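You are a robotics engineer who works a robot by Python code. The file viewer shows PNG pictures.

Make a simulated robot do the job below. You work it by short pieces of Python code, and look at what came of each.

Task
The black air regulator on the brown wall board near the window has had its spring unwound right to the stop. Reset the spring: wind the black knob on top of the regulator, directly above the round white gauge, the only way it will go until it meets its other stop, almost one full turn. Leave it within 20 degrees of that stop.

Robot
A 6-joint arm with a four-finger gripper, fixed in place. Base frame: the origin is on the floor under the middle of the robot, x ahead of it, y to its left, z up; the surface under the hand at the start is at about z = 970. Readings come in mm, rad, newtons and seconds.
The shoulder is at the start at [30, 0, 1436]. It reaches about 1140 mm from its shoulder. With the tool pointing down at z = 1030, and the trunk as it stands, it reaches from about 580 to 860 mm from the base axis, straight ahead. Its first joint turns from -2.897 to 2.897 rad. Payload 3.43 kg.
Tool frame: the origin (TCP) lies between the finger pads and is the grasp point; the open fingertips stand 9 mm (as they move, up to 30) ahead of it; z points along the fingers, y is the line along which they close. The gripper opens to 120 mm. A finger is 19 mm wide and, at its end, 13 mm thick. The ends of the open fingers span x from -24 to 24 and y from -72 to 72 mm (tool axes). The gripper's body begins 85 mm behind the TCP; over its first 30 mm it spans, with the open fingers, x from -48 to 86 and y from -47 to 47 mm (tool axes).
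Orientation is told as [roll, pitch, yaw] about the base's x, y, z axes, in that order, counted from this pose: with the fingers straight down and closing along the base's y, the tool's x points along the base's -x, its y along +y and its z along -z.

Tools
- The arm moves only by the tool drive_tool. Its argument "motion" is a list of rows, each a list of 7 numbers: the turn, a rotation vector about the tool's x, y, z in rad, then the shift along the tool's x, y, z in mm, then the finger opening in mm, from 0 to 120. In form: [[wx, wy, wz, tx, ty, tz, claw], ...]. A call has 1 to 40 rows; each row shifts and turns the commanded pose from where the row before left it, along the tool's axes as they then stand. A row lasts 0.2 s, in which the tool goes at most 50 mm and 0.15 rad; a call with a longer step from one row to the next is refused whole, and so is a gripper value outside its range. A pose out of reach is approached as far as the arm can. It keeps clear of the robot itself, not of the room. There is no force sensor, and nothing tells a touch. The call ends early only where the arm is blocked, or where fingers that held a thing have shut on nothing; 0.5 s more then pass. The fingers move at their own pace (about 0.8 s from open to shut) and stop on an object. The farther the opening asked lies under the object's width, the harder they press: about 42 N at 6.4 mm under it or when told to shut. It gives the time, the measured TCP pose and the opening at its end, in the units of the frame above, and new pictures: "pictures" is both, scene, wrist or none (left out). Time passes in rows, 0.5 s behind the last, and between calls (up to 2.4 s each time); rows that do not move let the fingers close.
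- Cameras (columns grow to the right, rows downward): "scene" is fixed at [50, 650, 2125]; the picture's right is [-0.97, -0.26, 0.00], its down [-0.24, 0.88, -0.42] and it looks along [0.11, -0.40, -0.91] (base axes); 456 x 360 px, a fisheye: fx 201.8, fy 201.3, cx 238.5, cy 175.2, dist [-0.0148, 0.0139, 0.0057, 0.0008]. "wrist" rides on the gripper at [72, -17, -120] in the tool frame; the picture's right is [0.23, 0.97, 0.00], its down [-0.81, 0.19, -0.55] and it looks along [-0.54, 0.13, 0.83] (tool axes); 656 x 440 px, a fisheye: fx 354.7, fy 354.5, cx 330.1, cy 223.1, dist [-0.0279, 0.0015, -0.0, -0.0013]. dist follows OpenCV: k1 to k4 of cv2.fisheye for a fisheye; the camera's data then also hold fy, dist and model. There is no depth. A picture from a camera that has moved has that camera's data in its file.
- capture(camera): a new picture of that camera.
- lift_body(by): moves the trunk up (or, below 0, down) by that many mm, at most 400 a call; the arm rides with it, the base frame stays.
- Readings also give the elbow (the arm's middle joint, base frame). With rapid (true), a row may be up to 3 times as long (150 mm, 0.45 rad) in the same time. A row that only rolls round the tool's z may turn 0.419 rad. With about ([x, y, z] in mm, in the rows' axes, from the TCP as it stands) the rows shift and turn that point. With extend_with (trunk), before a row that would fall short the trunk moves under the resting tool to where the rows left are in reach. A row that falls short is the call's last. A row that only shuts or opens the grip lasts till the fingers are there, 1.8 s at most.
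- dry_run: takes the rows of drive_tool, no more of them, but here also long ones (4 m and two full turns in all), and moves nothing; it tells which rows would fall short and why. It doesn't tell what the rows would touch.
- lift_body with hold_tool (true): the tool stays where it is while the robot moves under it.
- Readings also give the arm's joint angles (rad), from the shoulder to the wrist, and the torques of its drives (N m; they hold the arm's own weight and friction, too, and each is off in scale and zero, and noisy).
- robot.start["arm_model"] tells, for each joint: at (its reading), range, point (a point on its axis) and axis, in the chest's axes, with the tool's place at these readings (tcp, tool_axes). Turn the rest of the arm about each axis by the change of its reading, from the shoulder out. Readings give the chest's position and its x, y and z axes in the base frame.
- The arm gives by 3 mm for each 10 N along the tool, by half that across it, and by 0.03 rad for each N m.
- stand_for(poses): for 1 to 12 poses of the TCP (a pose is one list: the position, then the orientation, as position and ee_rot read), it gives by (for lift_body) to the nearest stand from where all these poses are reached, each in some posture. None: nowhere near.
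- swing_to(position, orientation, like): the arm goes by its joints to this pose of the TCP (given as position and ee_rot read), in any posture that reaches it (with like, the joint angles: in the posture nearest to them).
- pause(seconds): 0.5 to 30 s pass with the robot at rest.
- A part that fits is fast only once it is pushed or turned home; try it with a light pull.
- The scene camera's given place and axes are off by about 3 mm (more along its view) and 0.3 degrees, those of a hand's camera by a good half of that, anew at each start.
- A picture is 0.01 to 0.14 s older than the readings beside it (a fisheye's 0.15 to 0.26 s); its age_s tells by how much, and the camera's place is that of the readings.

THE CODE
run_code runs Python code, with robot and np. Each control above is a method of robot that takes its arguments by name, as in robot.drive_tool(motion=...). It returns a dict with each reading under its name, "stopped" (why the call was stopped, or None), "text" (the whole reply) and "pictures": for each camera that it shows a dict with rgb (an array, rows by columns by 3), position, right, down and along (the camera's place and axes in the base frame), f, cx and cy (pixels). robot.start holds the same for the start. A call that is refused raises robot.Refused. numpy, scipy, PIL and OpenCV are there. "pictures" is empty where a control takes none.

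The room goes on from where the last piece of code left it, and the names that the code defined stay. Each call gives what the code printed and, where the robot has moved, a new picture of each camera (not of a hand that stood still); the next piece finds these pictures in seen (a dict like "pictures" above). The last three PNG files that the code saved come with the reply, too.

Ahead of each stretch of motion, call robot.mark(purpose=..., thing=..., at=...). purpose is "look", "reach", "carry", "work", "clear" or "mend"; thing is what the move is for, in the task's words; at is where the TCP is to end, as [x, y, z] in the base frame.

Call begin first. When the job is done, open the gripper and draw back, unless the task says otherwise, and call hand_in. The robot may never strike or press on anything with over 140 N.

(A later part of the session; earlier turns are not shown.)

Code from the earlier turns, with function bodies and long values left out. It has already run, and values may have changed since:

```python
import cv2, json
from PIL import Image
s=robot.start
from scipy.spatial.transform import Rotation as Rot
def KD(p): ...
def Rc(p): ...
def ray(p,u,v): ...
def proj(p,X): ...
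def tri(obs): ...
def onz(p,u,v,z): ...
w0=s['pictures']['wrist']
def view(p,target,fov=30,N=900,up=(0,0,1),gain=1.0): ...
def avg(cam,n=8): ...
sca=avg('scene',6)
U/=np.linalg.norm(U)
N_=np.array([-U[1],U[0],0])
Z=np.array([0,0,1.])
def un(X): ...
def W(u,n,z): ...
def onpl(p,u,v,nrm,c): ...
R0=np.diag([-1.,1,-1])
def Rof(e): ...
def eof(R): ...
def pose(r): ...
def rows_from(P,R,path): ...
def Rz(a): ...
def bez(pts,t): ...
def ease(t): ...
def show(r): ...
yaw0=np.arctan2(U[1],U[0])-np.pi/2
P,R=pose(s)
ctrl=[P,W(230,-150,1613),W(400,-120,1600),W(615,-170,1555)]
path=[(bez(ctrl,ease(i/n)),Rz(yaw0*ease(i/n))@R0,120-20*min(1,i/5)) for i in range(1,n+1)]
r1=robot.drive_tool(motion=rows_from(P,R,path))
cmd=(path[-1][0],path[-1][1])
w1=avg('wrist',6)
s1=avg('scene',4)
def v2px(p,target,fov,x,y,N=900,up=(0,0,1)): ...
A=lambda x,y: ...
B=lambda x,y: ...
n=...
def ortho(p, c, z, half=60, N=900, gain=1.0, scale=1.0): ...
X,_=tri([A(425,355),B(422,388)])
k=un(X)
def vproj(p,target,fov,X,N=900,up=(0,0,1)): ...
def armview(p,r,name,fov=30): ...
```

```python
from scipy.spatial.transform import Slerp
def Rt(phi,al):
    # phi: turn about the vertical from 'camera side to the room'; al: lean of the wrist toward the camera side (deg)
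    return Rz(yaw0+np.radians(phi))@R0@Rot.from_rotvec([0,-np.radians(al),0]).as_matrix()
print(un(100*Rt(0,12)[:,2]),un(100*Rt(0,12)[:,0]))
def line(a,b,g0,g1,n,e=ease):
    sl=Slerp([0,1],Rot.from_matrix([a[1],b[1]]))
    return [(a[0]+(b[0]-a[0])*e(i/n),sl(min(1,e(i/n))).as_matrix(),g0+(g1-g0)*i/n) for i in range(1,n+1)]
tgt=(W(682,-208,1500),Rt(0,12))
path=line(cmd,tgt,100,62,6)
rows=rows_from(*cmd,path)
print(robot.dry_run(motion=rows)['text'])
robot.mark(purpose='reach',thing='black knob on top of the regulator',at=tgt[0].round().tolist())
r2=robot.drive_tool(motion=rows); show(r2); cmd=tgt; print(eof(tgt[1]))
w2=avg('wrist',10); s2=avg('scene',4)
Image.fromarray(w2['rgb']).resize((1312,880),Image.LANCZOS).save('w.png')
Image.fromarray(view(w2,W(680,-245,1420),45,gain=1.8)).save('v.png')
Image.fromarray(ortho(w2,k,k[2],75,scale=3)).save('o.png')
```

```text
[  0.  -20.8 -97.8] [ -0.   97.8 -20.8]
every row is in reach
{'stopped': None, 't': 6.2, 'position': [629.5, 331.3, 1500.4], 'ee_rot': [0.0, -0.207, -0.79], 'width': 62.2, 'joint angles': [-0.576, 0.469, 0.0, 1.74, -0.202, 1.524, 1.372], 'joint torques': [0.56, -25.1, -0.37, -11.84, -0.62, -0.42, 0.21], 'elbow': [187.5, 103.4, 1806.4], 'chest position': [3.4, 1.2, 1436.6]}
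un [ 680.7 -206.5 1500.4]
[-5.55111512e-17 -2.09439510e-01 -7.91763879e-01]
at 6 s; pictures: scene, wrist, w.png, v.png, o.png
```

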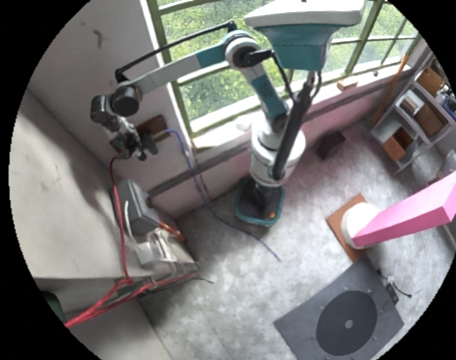

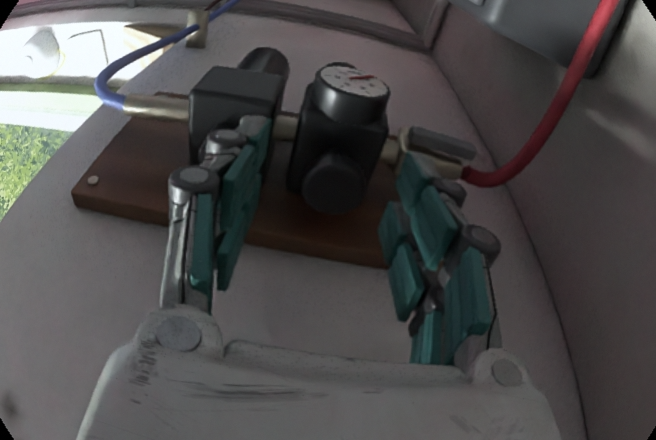

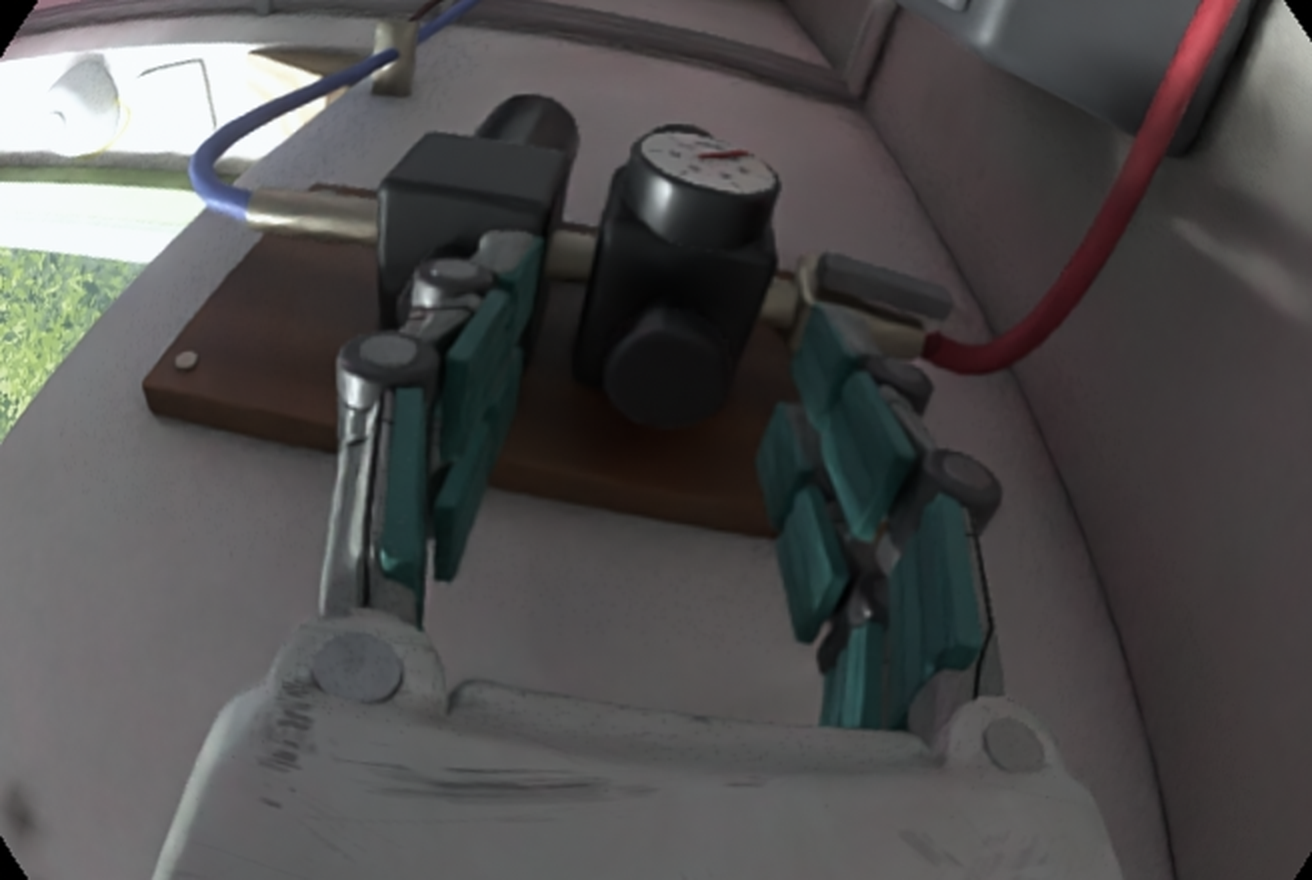

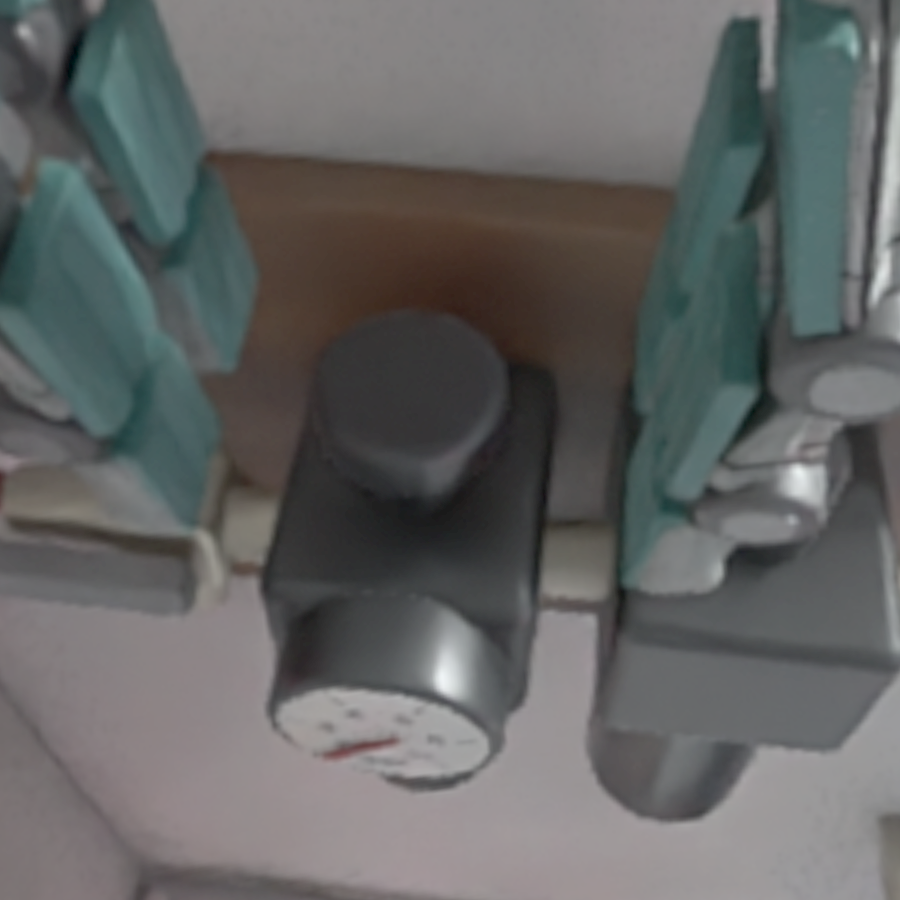

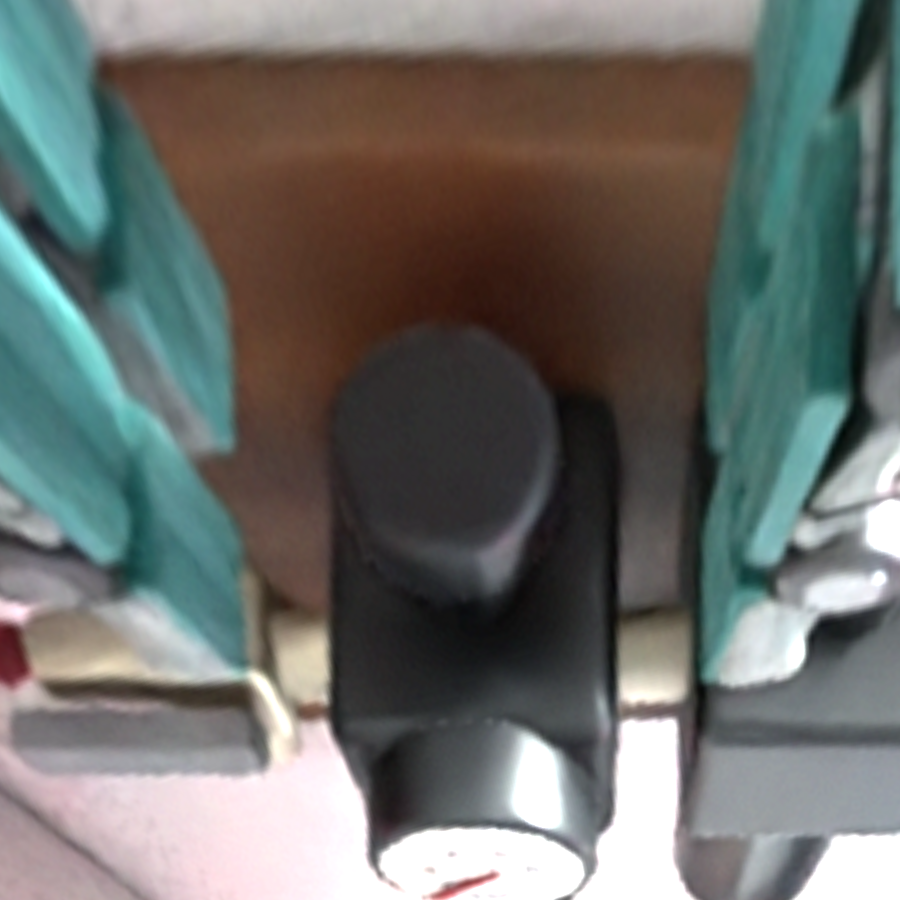

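```python
C=lambda x,y:(w2,v2px(w2,W(680,-245,1420),45,x,y))
for nm,o in dict(knob=[C(412,386),B(422,388)],needle_tip=[C(325,757),B(265,692)],needle_c=[C(397,742),B(314,693)],gauge=[C(383,733),B(312,688)],
   body_fr=[C(527,598),B(474,608)],body_fl=[C(268,578),B(254,515)],body_br=[C(553,372),B(603,400)],lub_fl=[C(622,640),B(553,690)],lub_fr=[C(893,665),B(800,795)],lub_fbr=[C(838,748),B(760,873)]).items():
    X,e=tri(o);print(nm,un(X),e)
X,e=tri([(w2,(93,180)),(sca,(160,119))]);print('screw',un(X),e)
X,e=tri([(w2,(77,207)),(sca,(161.5,114.5))]);print('corner',un(X),e)
X,e=tri([(w2,(429,50)),(w1,(426,122))]);print('wallcorner',un(X),e)
def both(ps,tg,fov,scale=3,N=700):
    out=[]
    for p in ps:
        q=dict(p);q['rgb']=np.clip(p['rgb'].astype(float)*scale,0,255).astype(np.uint8)
        d=np.linalg.norm(tg-p['position'])
        out.append(view(q,tg,2*np.degrees(np.arctan(fov/d)),N))
    return np.hstack(out)
Image.fromarray(both([w1,w2],W(687,-245,1430),40)).save('v.png')
```

```text
knob [ 687.4 -246.  1437.5] [array([-0.4, -1.2]), array([0.3, 0.8])]
needle_tip [ 702.3 -196.5 1364. ] [array([ 0. , -0.2]), array([-0. ,  0.1])]
needle_c [ 684.3 -193.2 1388.6] [array([-0. ,  0.5]), array([ 0. , -0.4])]
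gauge [ 688.4 -197.7 1379.5] [array([ 0. , -0.3]), array([-0. ,  0.2])]
body_fr [ 660.9 -222.  1402.8] [array([0. , 0.5]), array([-0. , -0.4])]
body_fl [ 714.9 -218.3 1403.7] [array([-0.2, -0.9]), array([0.1, 0.7])]
body_br [ 660.3 -281.8 1406.3] [array([0.3, 1.1]), array([-0.2, -0.8])]
lub_fl [ 639.6 -219.3 1392.2] [array([-0.1, -1. ]), array([0.1, 0.8])]
lub_fr [ 584.6 -220.2 1396.5] [array([0. , 1.3]), array([ 0. , -1.1])]
lub_fbr [ 584.1 -217.9 1354.8] [array([-0. ,  0.4]), array([ 0. , -0.4])]
screw [ 515.9 -279.8 1439.2] [array([-0.4,  2. ]), array([0.1, 0.3])]
corner [ 500.8 -298.  1448.8] [array([ 0.2, -1.9]), array([-0.1, -0.3])]
wallcorner [ 919.3 -308.7  739.7] [array([-0.5,  1.2]), array([ 0.4, -1.1])]
at 6 s; pictures: v.png
```

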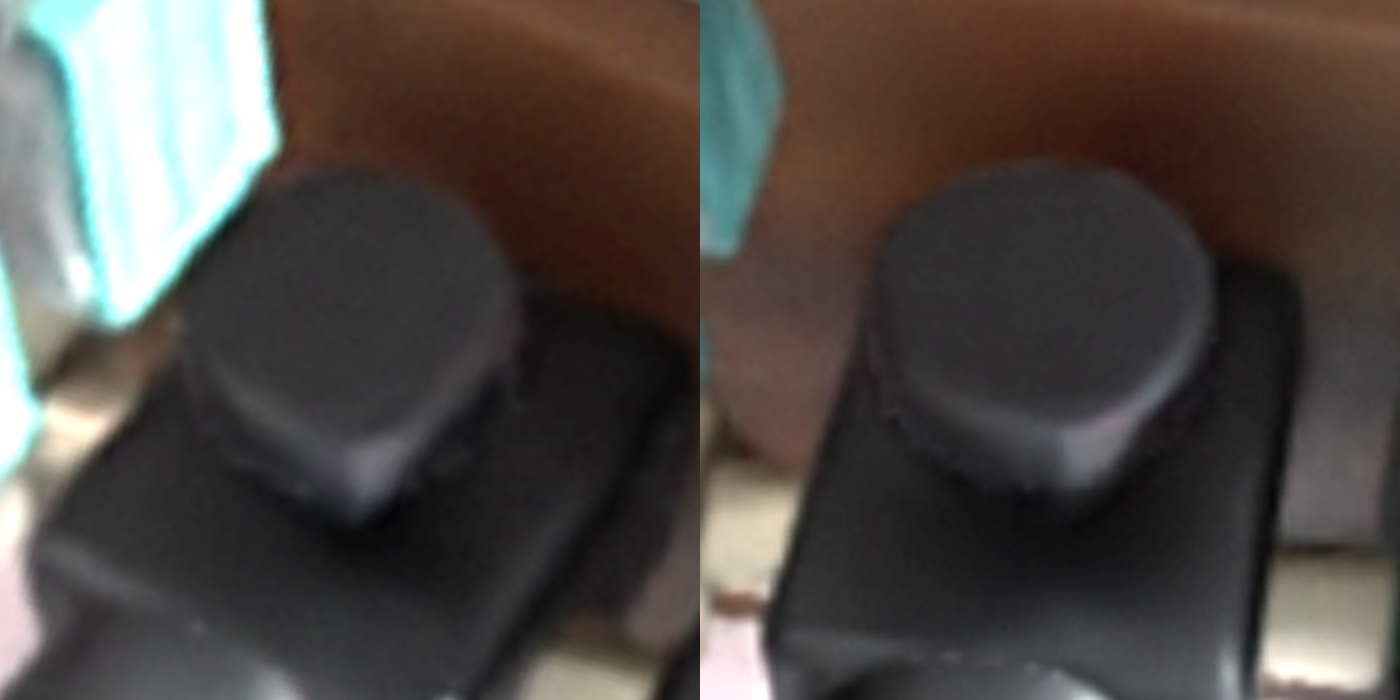

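```python
from scipy.optimize import least_squares
tg=W(687,-245,1430)
def fovof(p,h=40): return 2*np.degrees(np.arctan(h/np.linalg.norm(tg-p['position'])))
pts1=[(300,176),(355,167),(410,175),(460,200),(500,245),(520,295),(520,330),(185,320),(210,245),(250,200)]
pts2=[(175,280),(190,235),(235,192),(290,168),(350,159),(410,167),(460,195),(500,240),(515,290),(172,320)]
def circ(u,n,z,r,m=360):
    t=np.linspace(0,2*np.pi,m);return W(u,n,z)+r*(np.cos(t)[:,None]*U+np.sin(t)[:,None]*N_)
def res(x):
    out=[]
    for p,pts in ((w1,pts1),(w2,pts2)):
        c=vproj(p,tg,fovof(p),circ(*x,m=720),700).astype(np.float32)
        out+=[cv2.pointPolygonTest(c.reshape(-1,1,2),(float(a),float(b)),True) for a,b in pts]
    return np.array(out)
f=least_squares(res,[687,-246,1437,19],diff_step=None,x_scale=1,jac=lambda x:np.array([(res(x+0.1*e)-res(x-0.1*e))/0.2 for e in np.eye(4)]).T)
print(f.x.round(2),f.fun.round(1))
im=both([w1,w2],tg,40,scale=4).copy()
for i,p in enumerate((w1,w2)):
    for dz,col in((0,(255,0,0)),(-20,(0,255,0)),(-33,(0,128,255))):
        c=vproj(p,tg,fovof(p),circ(f.x[0],f.x[1],f.x[2]+dz,f.x[3],60),700)
        for x,y in c: cv2.circle(im,(int(x)+700*i,int(y)),1,col,-1)
Image.fromarray(im).save('v.png')
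Image.fromarray(both([w2,sca],W(520,-285,1430),60,scale=1.7)).save('o.png')
```

```text
[ 687.63 -246.5  1438.66   18.93] [ 6.5  4.4  4.   5.1  6.8  1.4 -3.  -0.2 11.5  8.2 -3.  -6.1 -5.9 -6.1
 -7.8 -8.7 -4.  -0.2  1.9 -6.7]
at 6 s; pictures: v.png, o.png
```

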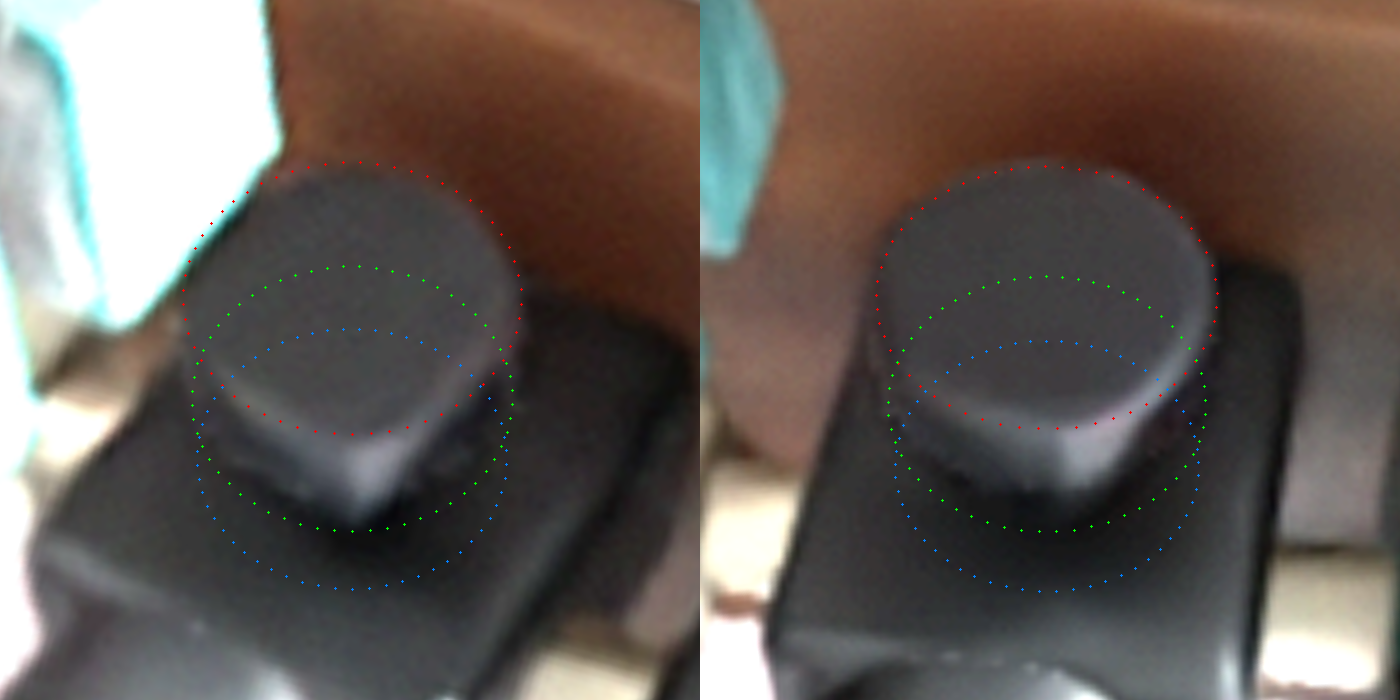

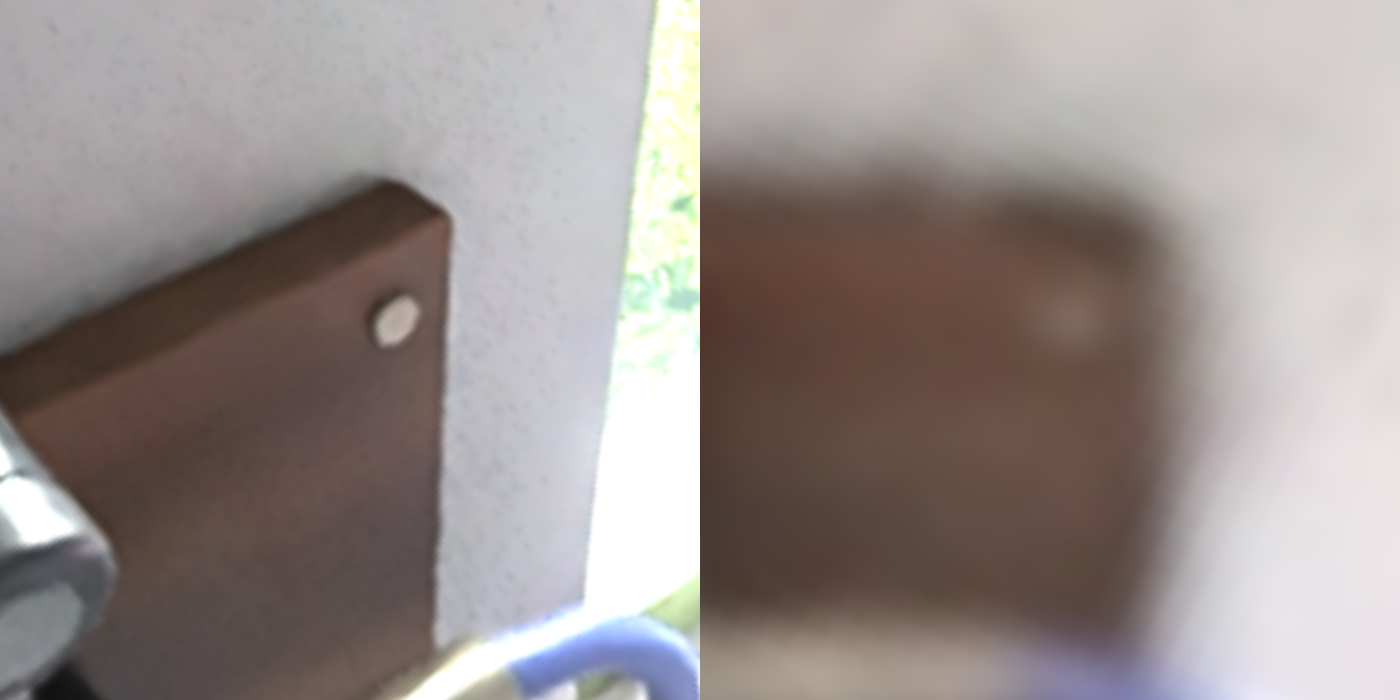

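```python
def intool(p,r,uv,axis,val):
    P,R=pose(r);o=R.T@(p['position']-P);d=R.T@ray(p,*uv);return (o+d*(val-o[axis])/d[axis]).round(1)
P2,R2=pose(r2);print(R2.T@(w2['position']-P2))
def toolplane(p,r,axis,val,ra,rb,sc_=8,gain=1.6):
    P,R=pose(r);ax=[i for i in range(3) if i!=axis]
    aa,bb=np.meshgrid(np.arange(ra[0],ra[1],1/sc_),np.arange(rb[0],rb[1],1/sc_))
    X=np.zeros((aa.size,3));X[:,axis]=val;X[:,ax[0]]=aa.ravel();X[:,ax[1]]=bb.ravel()
    uv=proj(p,P+X@R.T).astype(np.float32)
    out=cv2.remap(p['rgb'],uv[:,0].reshape(aa.shape),uv[:,1].reshape(aa.shape),cv2.INTER_CUBIC)
    out=(255*(out/255.)**(1/gain)).astype(np.uint8)
    for a in range(int(np.ceil(ra[0]/10)*10),ra[1],10):
        for b in range(int(np.ceil(rb[0]/10)*10),rb[1],10):
            cv2.circle(out,(int((a-ra[0])*sc_),int((b-rb[0])*sc_)),4 if (a==0 or b==0) else 2,(255,0,0),-1)
    return out
a=toolplane(w2,r2,1,31.1,(-40,40),(-90,35));b=toolplane(w2,r2,0,24,(-70,70),(-90,35))
Image.fromarray(np.hstack([a,b])).save('v.png')
# wall plane sweep on speckle
def wallimg(p,n,ur,zr,s_=1.5):
    uu,zz=np.meshgrid(np.arange(*ur,1/s_),np.arange(*zr,1/s_))
    X=uu.ravel()[:,None]*U+n*N_+zz.ravel()[:,None]*Z;uv=proj(p,X).astype(np.float32)
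    g=p['rgb'].astype(np.float32).mean(2)
    o=cv2.remap(g,uv[:,0].reshape(uu.shape),uv[:,1].reshape(uu.shape),cv2.INTER_CUBIC)
    return cv2.GaussianBlur(o,(0,0),1.0)-cv2.GaussianBlur(o,(0,0),4)
for n in range(-312,-280,4):
    a=wallimg(w1,n,(660,712),(1462,1505));b=wallimg(w2,n,(654,718),(1456,1511))
    m=cv2.matchTemplate(b,a,cv2.TM_CCOEFF_NORMED);_,mx,_,loc=cv2.minMaxLoc(m);print(n,round(mx,2),(np.array(loc)-9)/1.5)
tb=W(520,-285,1430);fv=lambda p:2*np.degrees(np.arctan(60/np.linalg.norm(tb-p['position'])))
X,e=tri([(w2,v2px(w2,tb,fv(w2),396,319,700)),(sca,v2px(sca,tb,fv(sca),377,318,700))]);print('screw',un(X),e)
```

```text
[  71.7585819   -17.69055747 -120.31670749]
-312 0.2 [ 6. -6.]
-308 0.24 [-2.66666667 -6.        ]
-304 0.32 [-1.33333333 -6.        ]
-300 0.34 [ 0. -6.]
-296 0.44 [ 2. -6.]
-292 0.51 [-6. -6.]
-288 0.66 [-6. -6.]
-284 0.89 [ 0.66666667 -3.33333333]
screw [ 515.3 -280.  1439.7] [array([-0.6,  2.8]), array([0.2, 0.4])]
at 6 s; pictures: v.png
```

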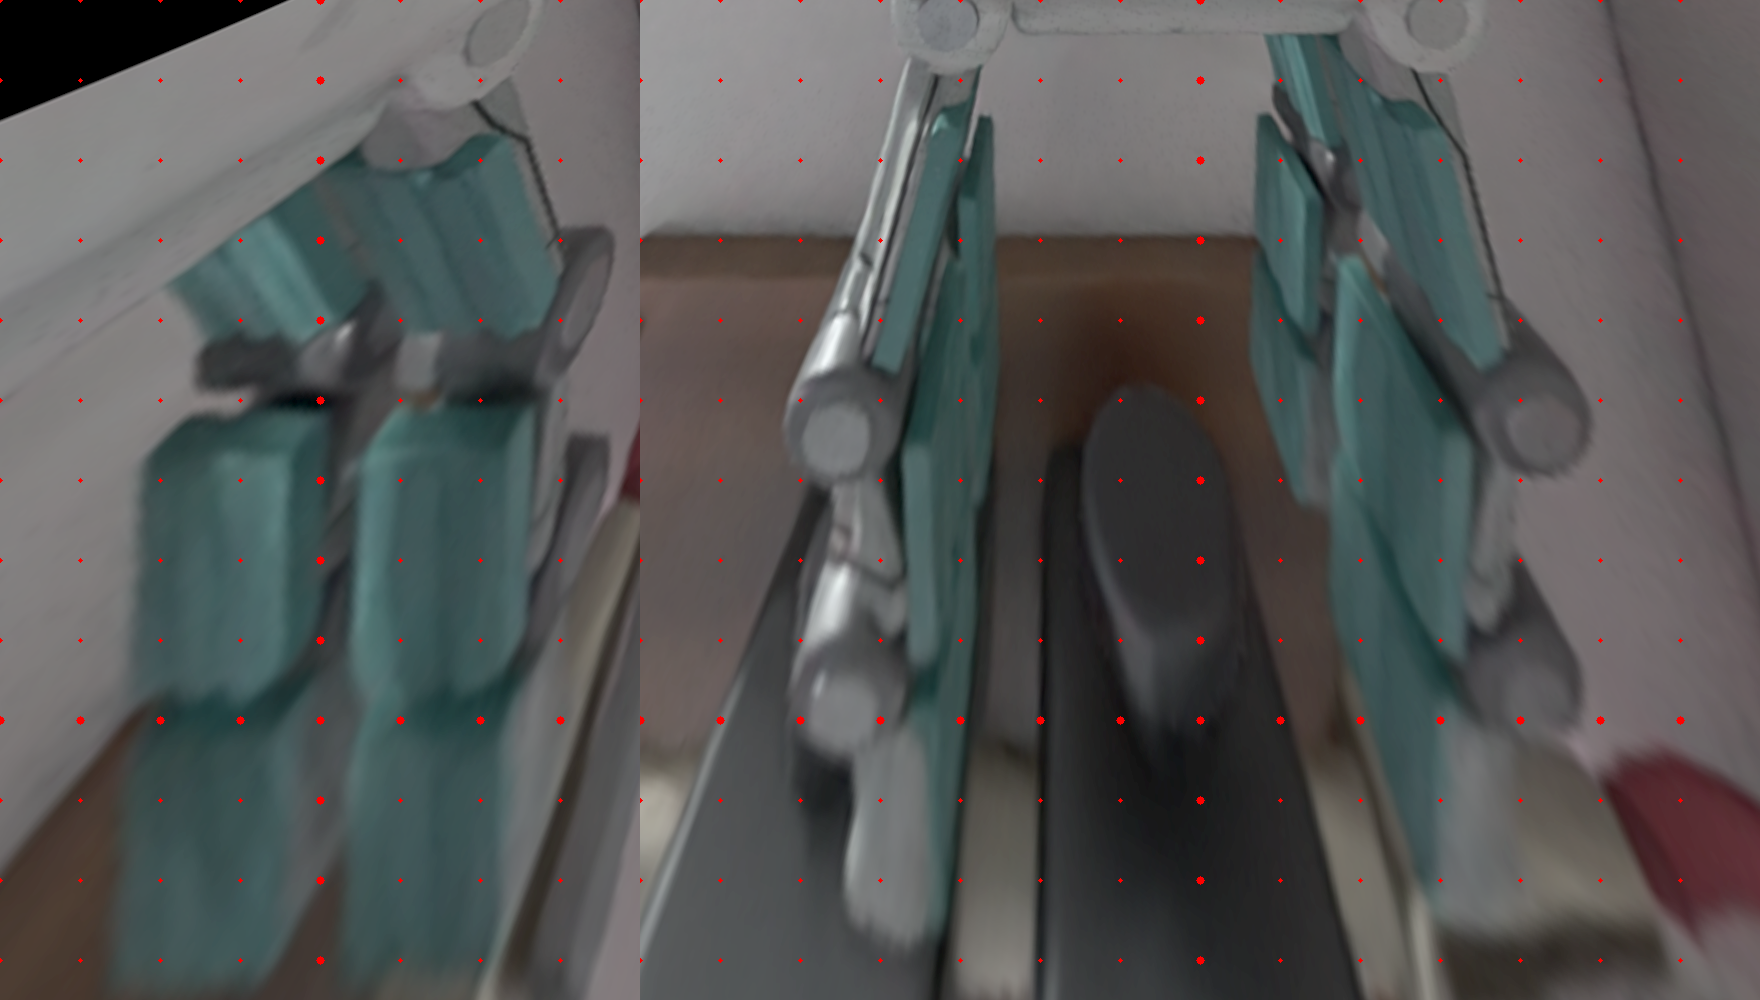

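```python
def wallrgb(p,n,ur,zr,s_=2.,gain=1.0):
    uu,zz=np.meshgrid(np.arange(ur[1],ur[0],-1/s_),np.arange(zr[1],zr[0],-1/s_))
    X=uu.ravel()[:,None]*U+n*N_+zz.ravel()[:,None]*Z;uv=proj(p,X).astype(np.float32)
    o=cv2.remap(p['rgb'].astype(np.float32),uv[:,0].reshape(uu.shape),uv[:,1].reshape(uu.shape),cv2.INTER_CUBIC)
    return np.clip(o*gain,0,255).astype(np.uint8)
Image.fromarray(np.vstack([wallrgb(p,-296,(380,930),(1400,1600),2.,g) for p,g in((w1,1.7),(w2,1.7),(sca,1.3))])).save('o.png')
a=toolplane(w2,r2,1,29.4,(-40,40),(-90,35));b=toolplane(w1,r1,1,48.2,(-40,40),(-90,35));c=toolplane(w0,s,1,58.2,(-40,40),(-90,35));d=toolplane(w0,s,1,-61.4,(-40,40),(-90,35))
Image.fromarray(np.hstack([a,b,c,d])).resize((1920,750)).save('v.png')
```

```text
at 6 s; pictures: o.png, v.png
```

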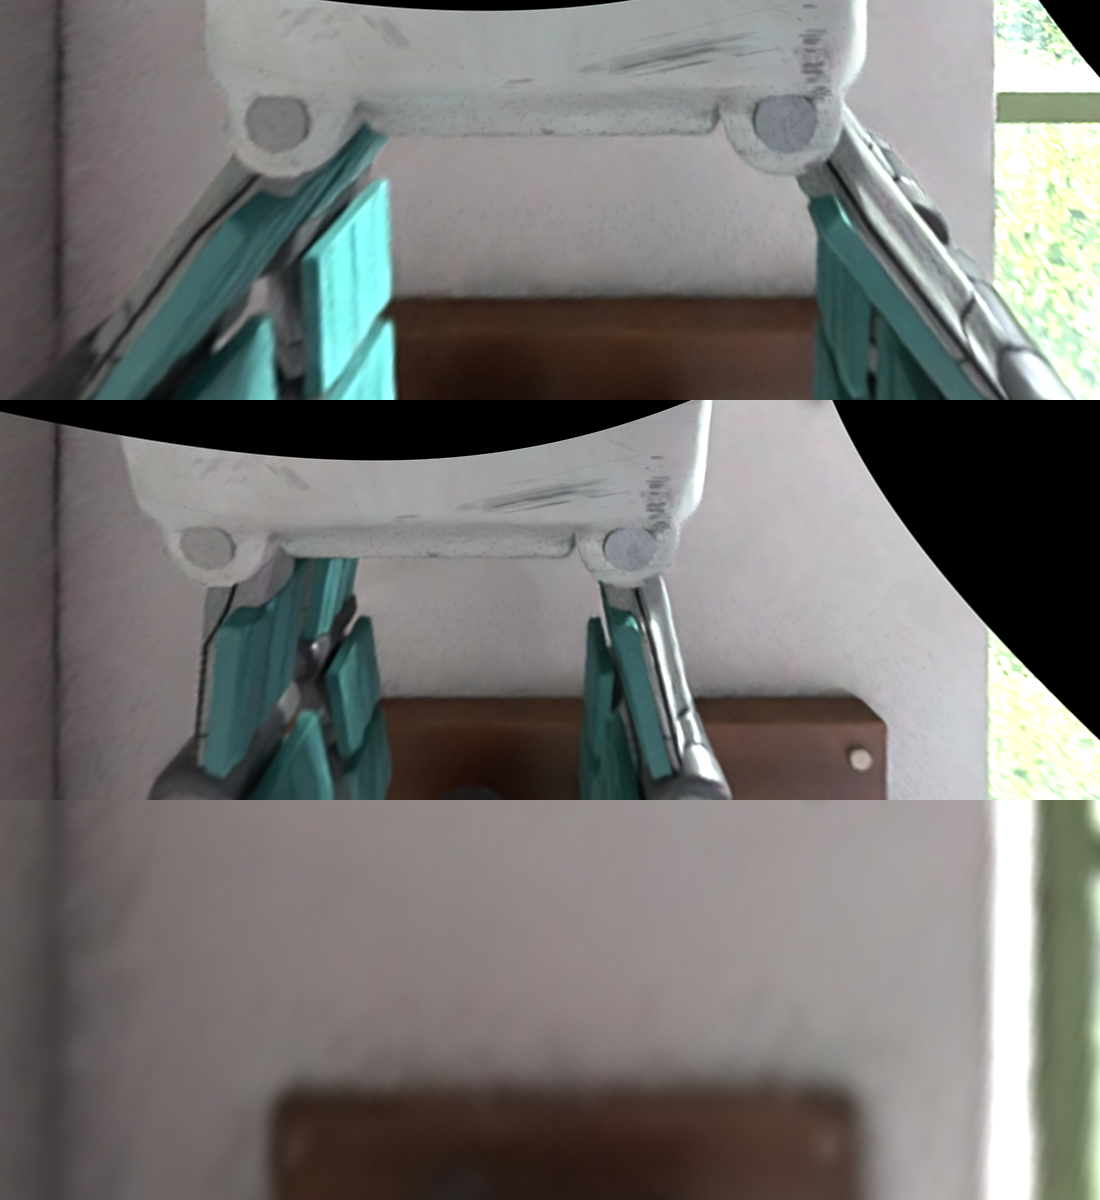

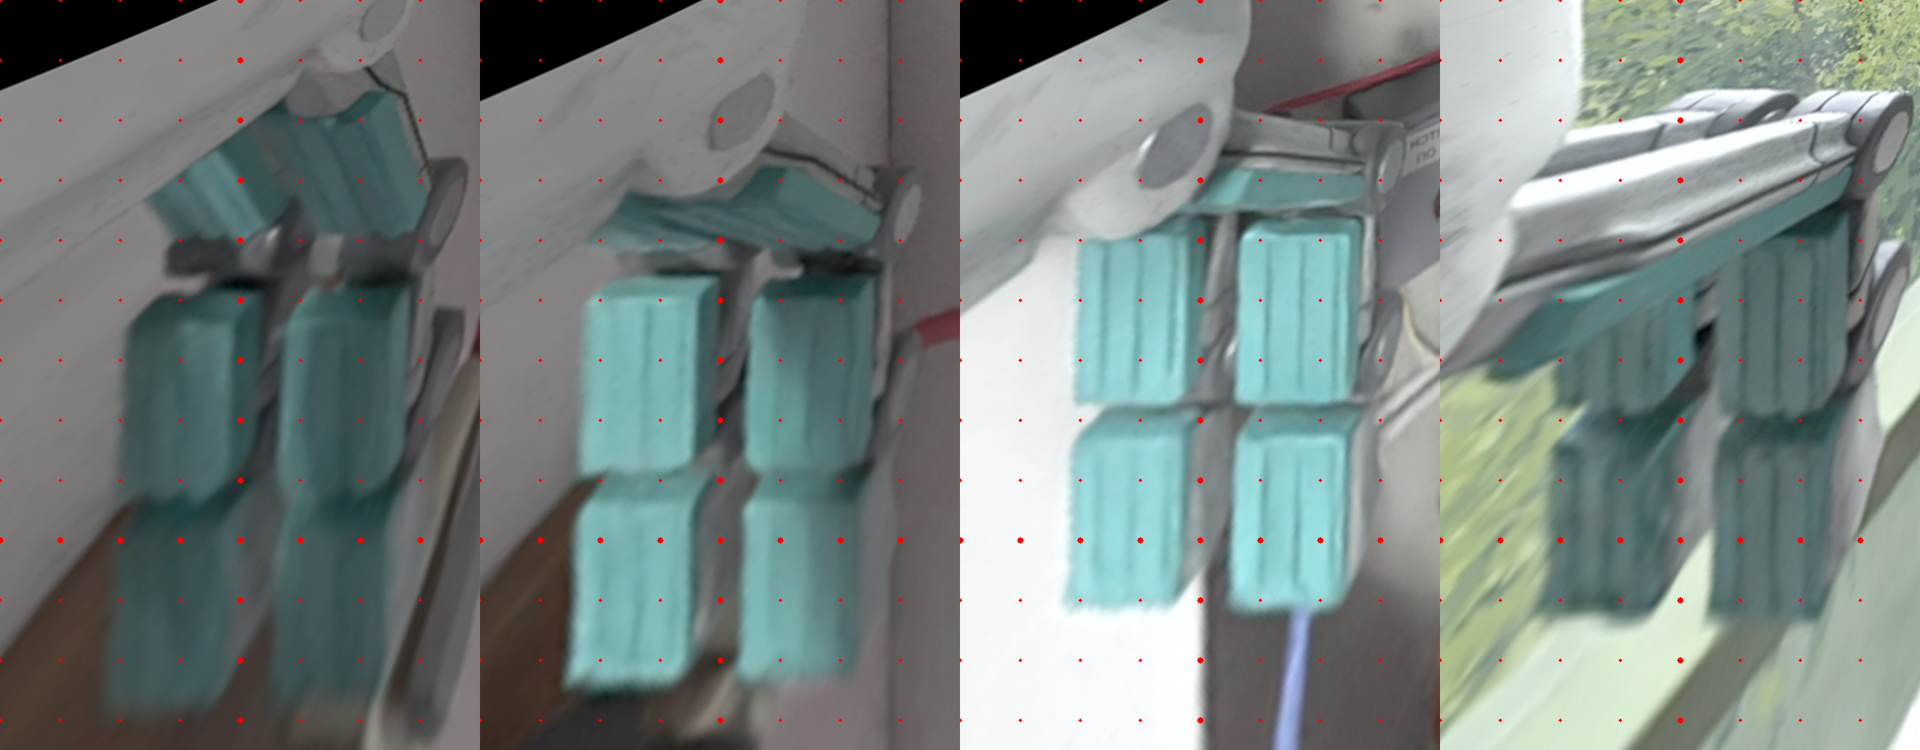

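```python
K=np.array([689.,-247.3,1440.5]); nB,nW,zB=-282.5,-296.5,1454
def hand_pts(g):
    h=g/2; zk=-87+np.sqrt(52.7**2-(h+13-30.6)**2); pts=[]
    t=np.linspace(0,2*np.pi,24)
    for sg in(-1,1):
      for x in(-24,-5,5,24):
        for z in np.linspace(zk+34,zk+64,12):
            pts+=[(x,sg*h,z),(x,sg*(h+13),z)]
        for zc,yc in((zk+34,h+12),(zk,h+13)):
            pts+=[(x,sg*(yc+7*np.cos(a)),zc+7*np.sin(a)) for a in t]
      for x in(-48,86):
        for z in(-85,-140): pts.append((x,sg*47,z))
    return np.array(pts)
AL=12;XO=-16.;DEP=13.
def grasp(phi,dz=0):
    R=Rt(phi,AL);return W(K[0],K[1],K[2]-DEP+dz)-R@np.array([XO,0,29.5]),R
def clear(pr,g):
    X=pr[0]+hand_pts(g)@pr[1].T;u,n,z=X@U,X@N_,X[:,2]
    db=np.where(z<zB,n-nB,np.hypot(np.maximum(n-nB,0),z-zB))
    ds=np.hypot(np.maximum(np.hypot(u-613,n+248)-14,0),np.maximum(z-1432,0))
    return dict(board=db.min().round(1),wall=(n-nW).min().round(1),low=z.min().round(1),small=ds.min().round(1))
for phi in(30,36,40,44,48,52): print(phi,clear(grasp(phi),46),clear(grasp(phi),38)['board'])
X,e=tri([A(645,405),B(750,560)]);print(un(onpl(w1,*B(750,560)[1],N_,-248)))
path=line(cmd,grasp(44,32),62,46,7)+line(grasp(44,32),grasp(44),46,46,3)+[(*grasp(p),36) for p in np.linspace(44,-44,12)]
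print(robot.dry_run(motion=rows_from(*cmd,path))['text'])
for p,R,g in path[:10]: print(un(p),clear((p,R),g))
```

```text
30 {'board': np.float64(10.4), 'wall': np.float64(19.2), 'low': np.float64(1419.3), 'small': np.float64(16.2)} 12.4
36 {'board': np.float64(7.7), 'wall': np.float64(15.5), 'low': np.float64(1419.3), 'small': np.float64(12.0)} 10.0
40 {'board': np.float64(6.1), 'wall': np.float64(13.2), 'low': np.float64(1419.3), 'small': np.float64(9.6)} 8.6
44 {'board': np.float64(4.6), 'wall': np.float64(11.2), 'low': np.float64(1419.3), 'small': np.float64(7.8)} 7.3
48 {'board': np.float64(3.2), 'wall': np.float64(9.3), 'low': np.float64(1419.3), 'small': np.float64(6.8)} 6.2
52 {'board': np.float64(1.8), 'wall': np.float64(7.5), 'low': np.float64(1419.3), 'small': np.float64(6.9)} 4.7
[ 612.9 -248.  1426.8]
every row is in reach
[ 681.2 -210.3 1498.5] {'board': np.float64(45.3), 'wall': np.float64(53.4), 'low': np.float64(1465.9), 'small': np.float64(45.3)}
[ 680.  -213.7 1496.4] {'board': np.float64(37.6), 'wall': np.float64(45.3), 'low': np.float64(1463.5), 'small': np.float64(41.7)}
[ 678.7 -217.7 1493.8] {'board': np.float64(29.4), 'wall': np.float64(36.4), 'low': np.float64(1460.7), 'small': np.float64(37.4)}
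[ 677.2 -221.9 1491.2] {'board': np.float64(21.8), 'wall': np.float64(27.7), 'low': np.float64(1457.9), 'small': np.float64(31.7)}
[ 675.8 -225.9 1488.7] {'board': np.float64(15.6), 'wall': np.float64(20.3), 'low': np.float64(1455.2), 'small': np.float64(26.3)}
[ 674.7 -229.3 1486.5] {'board': np.float64(11.1), 'wall': np.float64(14.7), 'low': np.float64(1452.9), 'small': np.float64(22.9)}
[ 673.9 -231.6 1485. ] {'board': np.float64(8.6), 'wall': np.float64(11.2), 'low': np.float64(1451.3), 'small': np.float64(21.4)}
[ 673.9 -231.6 1475.5] {'board': np.float64(4.6), 'wall': np.float64(11.2), 'low': np.float64(1441.8), 'small': np.float64(13.4)}
[ 673.9 -231.6 1462.5] {'board': np.float64(4.6), 'wall': np.float64(11.2), 'low': np.float64(1428.7), 'small': np.float64(8.9)}
[ 673.9 -231.6 1453. ] {'board': np.float64(4.6), 'wall': np.float64(11.2), 'low': np.float64(1419.3), 'small': np.float64(7.8)}
at 6 s; pictures: scene, wrist
```

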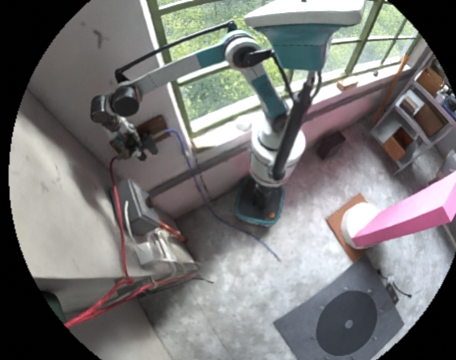

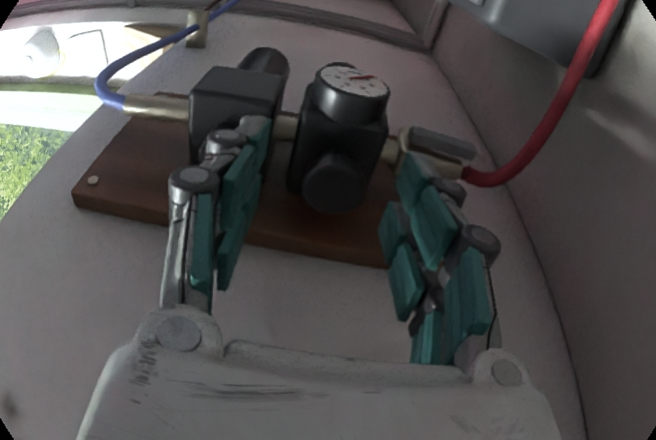

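```python
def avgf(cam,n=8):
    ps=[robot.capture(camera=cam)['pictures'][cam] for _ in range(n)]
    p=dict(ps[-1]); p['f32']=np.mean([q['rgb'].astype(np.float32) for q in ps],0); p['rgb']=p['f32'].round().astype(np.uint8); return p
w2f=avgf('wrist',24)
tgt=grasp(44,28)
path=line(cmd,tgt,62,47,7)
robot.mark(purpose='reach',thing='black knob on top of the regulator',at=grasp(44)[0].round().tolist())
r3=robot.drive_tool(motion=rows_from(*cmd,path)); show(r3); cmd=tgt; print(un(tgt[0]),eof(tgt[1]))
w3=avgf('wrist',24)
def knobview(p,half=40,scale=4,N=800,over=True):
    tg=W(K[0],K[1],K[2]-8);fov=2*np.degrees(np.arctan(half/np.linalg.norm(tg-p['position'])))
    q=dict(p);q['rgb']=np.clip(p['f32']*scale,0,255).astype(np.uint8)
    im=view(q,tg,fov,N).copy()
    if over:
        for x,y in vproj(p,tg,fov,circ(*K,19.3,48),N): cv2.circle(im,(int(x),int(y)),1,(255,0,0),-1)
    return im
def corr(p,r):
    q=dict(p);q['position']=p['position']-pose(r)[1]@np.array([1.2,-1.5,1.5]);return q
Image.fromarray(np.hstack([knobview(corr(w2f,r2)),knobview(corr(w3,r3))])).save('v.png')
Image.fromarray((255*(w3['f32']/255)**0.7).astype(np.uint8)).resize((1312,880),Image.LANCZOS).save('w.png')
```

```text
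{'stopped': None, 't': 8.7, 'position': [639.3, 309.1, 1483.1], 'ee_rot': [0.0, -0.216, -0.02], 'width': 47.1, 'joint angles': [-0.506, 0.396, 0.0, 1.824, -0.11, 1.381, 0.536], 'joint torques': [1.02, -24.36, 0.49, -11.86, -0.45, -0.82, 0.13], 'elbow': [172.3, 80.5, 1820.8], 'chest position': [3.4, 1.1, 1436.6]}
un [ 672.1 -229.2 1483.1]
[ 673.9 -231.6 1481. ] [ 0.         -0.20943951 -0.02381901]
at 9 s; pictures: scene, wrist, v.png, w.png
```

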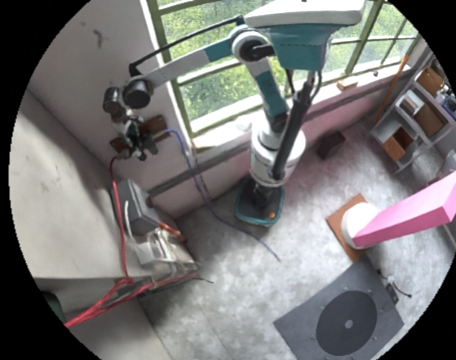

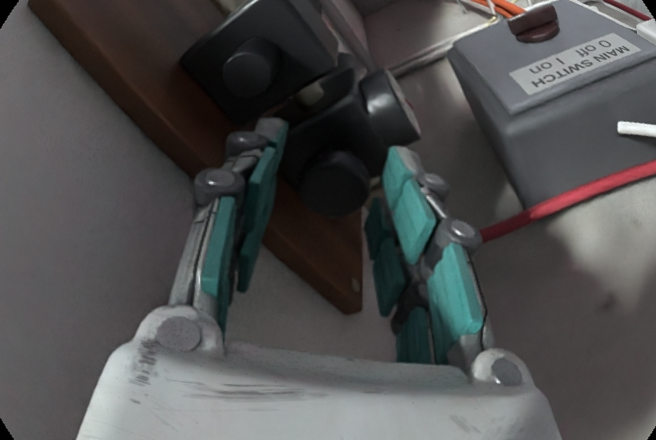

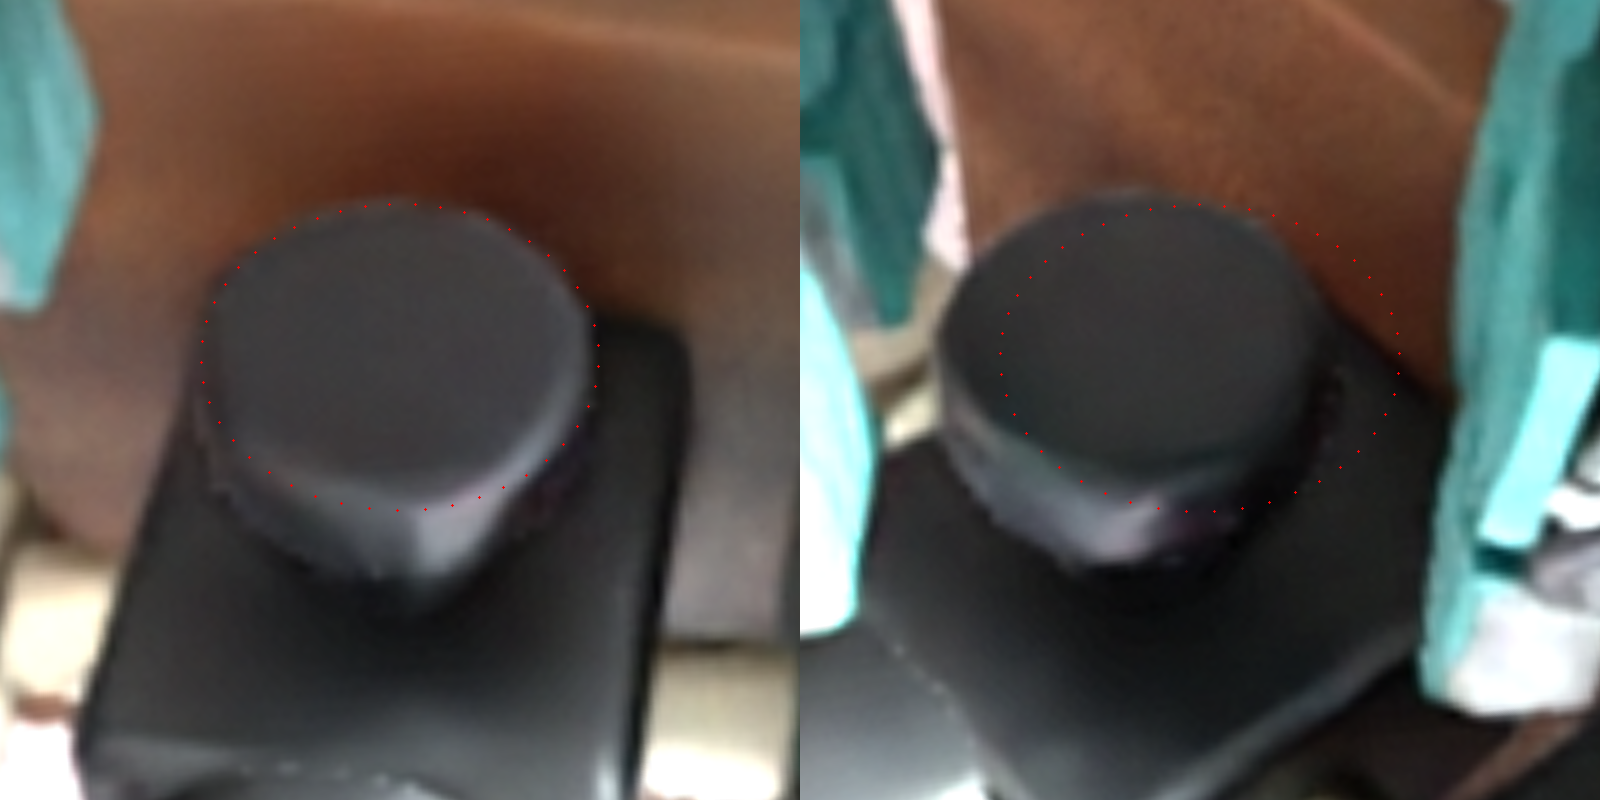

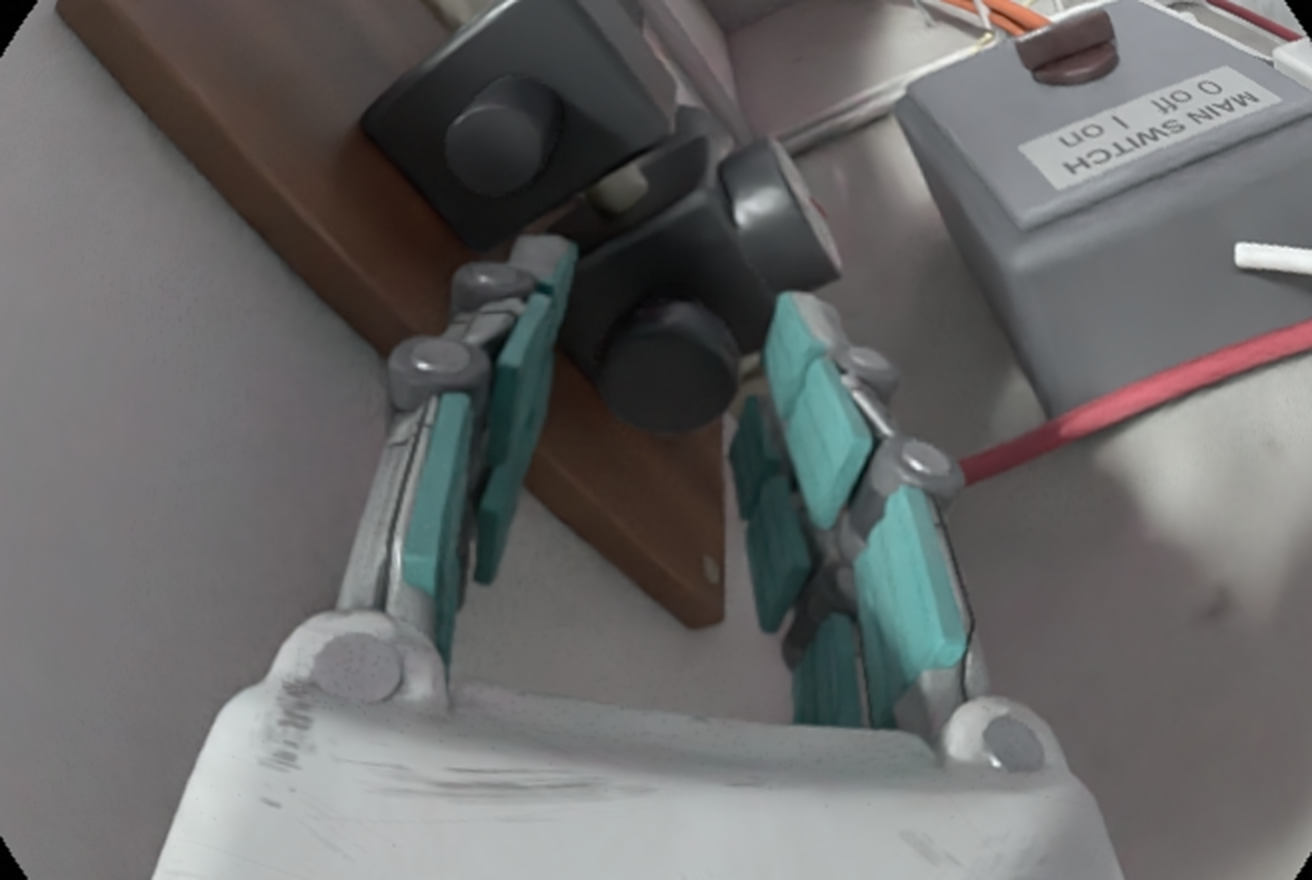

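```python
tg3=W(680,-245,1425)
def vw(p,half=100,N=1000,gain=1.8):
    fov=2*np.degrees(np.arctan(half/np.linalg.norm(tg3-p['position'])))
    return view(p,tg3,fov,N,gain=gain),(lambda x,y:v2px(p,tg3,fov,x,y,N))
i1,m1=vw(w1);i2,m2=vw(w2f);i3,m3=vw(w3)
for i,im in enumerate((i1,i2,i3)): Image.fromarray(im).save(f'm{i+1}.png')
for p,r in((w1,r1),(w2,r2),(w2f,r2),(w3,r3)):
    P,R=pose(r);print(R.T@(p['position']-P),(R.T@Rc(p)).round(4).tolist())
```

```text
[  71.71550706  -18.92973966 -117.88740816] [[0.2309, -0.81, -0.5391], [0.973, 0.1918, 0.1285], [-0.0007, -0.5542, 0.8324]]
[  71.7585819   -17.69055747 -120.31670749] [[0.2298, -0.8113, -0.5376], [0.9732, 0.1909, 0.1279], [-0.0011, -0.5526, 0.8335]]
[  71.7585819   -17.69055747 -120.31670749] [[0.2298, -0.8113, -0.5376], [0.9732, 0.1909, 0.1279], [-0.0011, -0.5526, 0.8335]]
[  73.06655268  -17.64273037 -119.43530862] [[0.2301, -0.8113, -0.5374], [0.9732, 0.1921, 0.1267], [0.0005, -0.5521, 0.8338]]
at 9 s; pictures: m1.png, m2.png, m3.png
```

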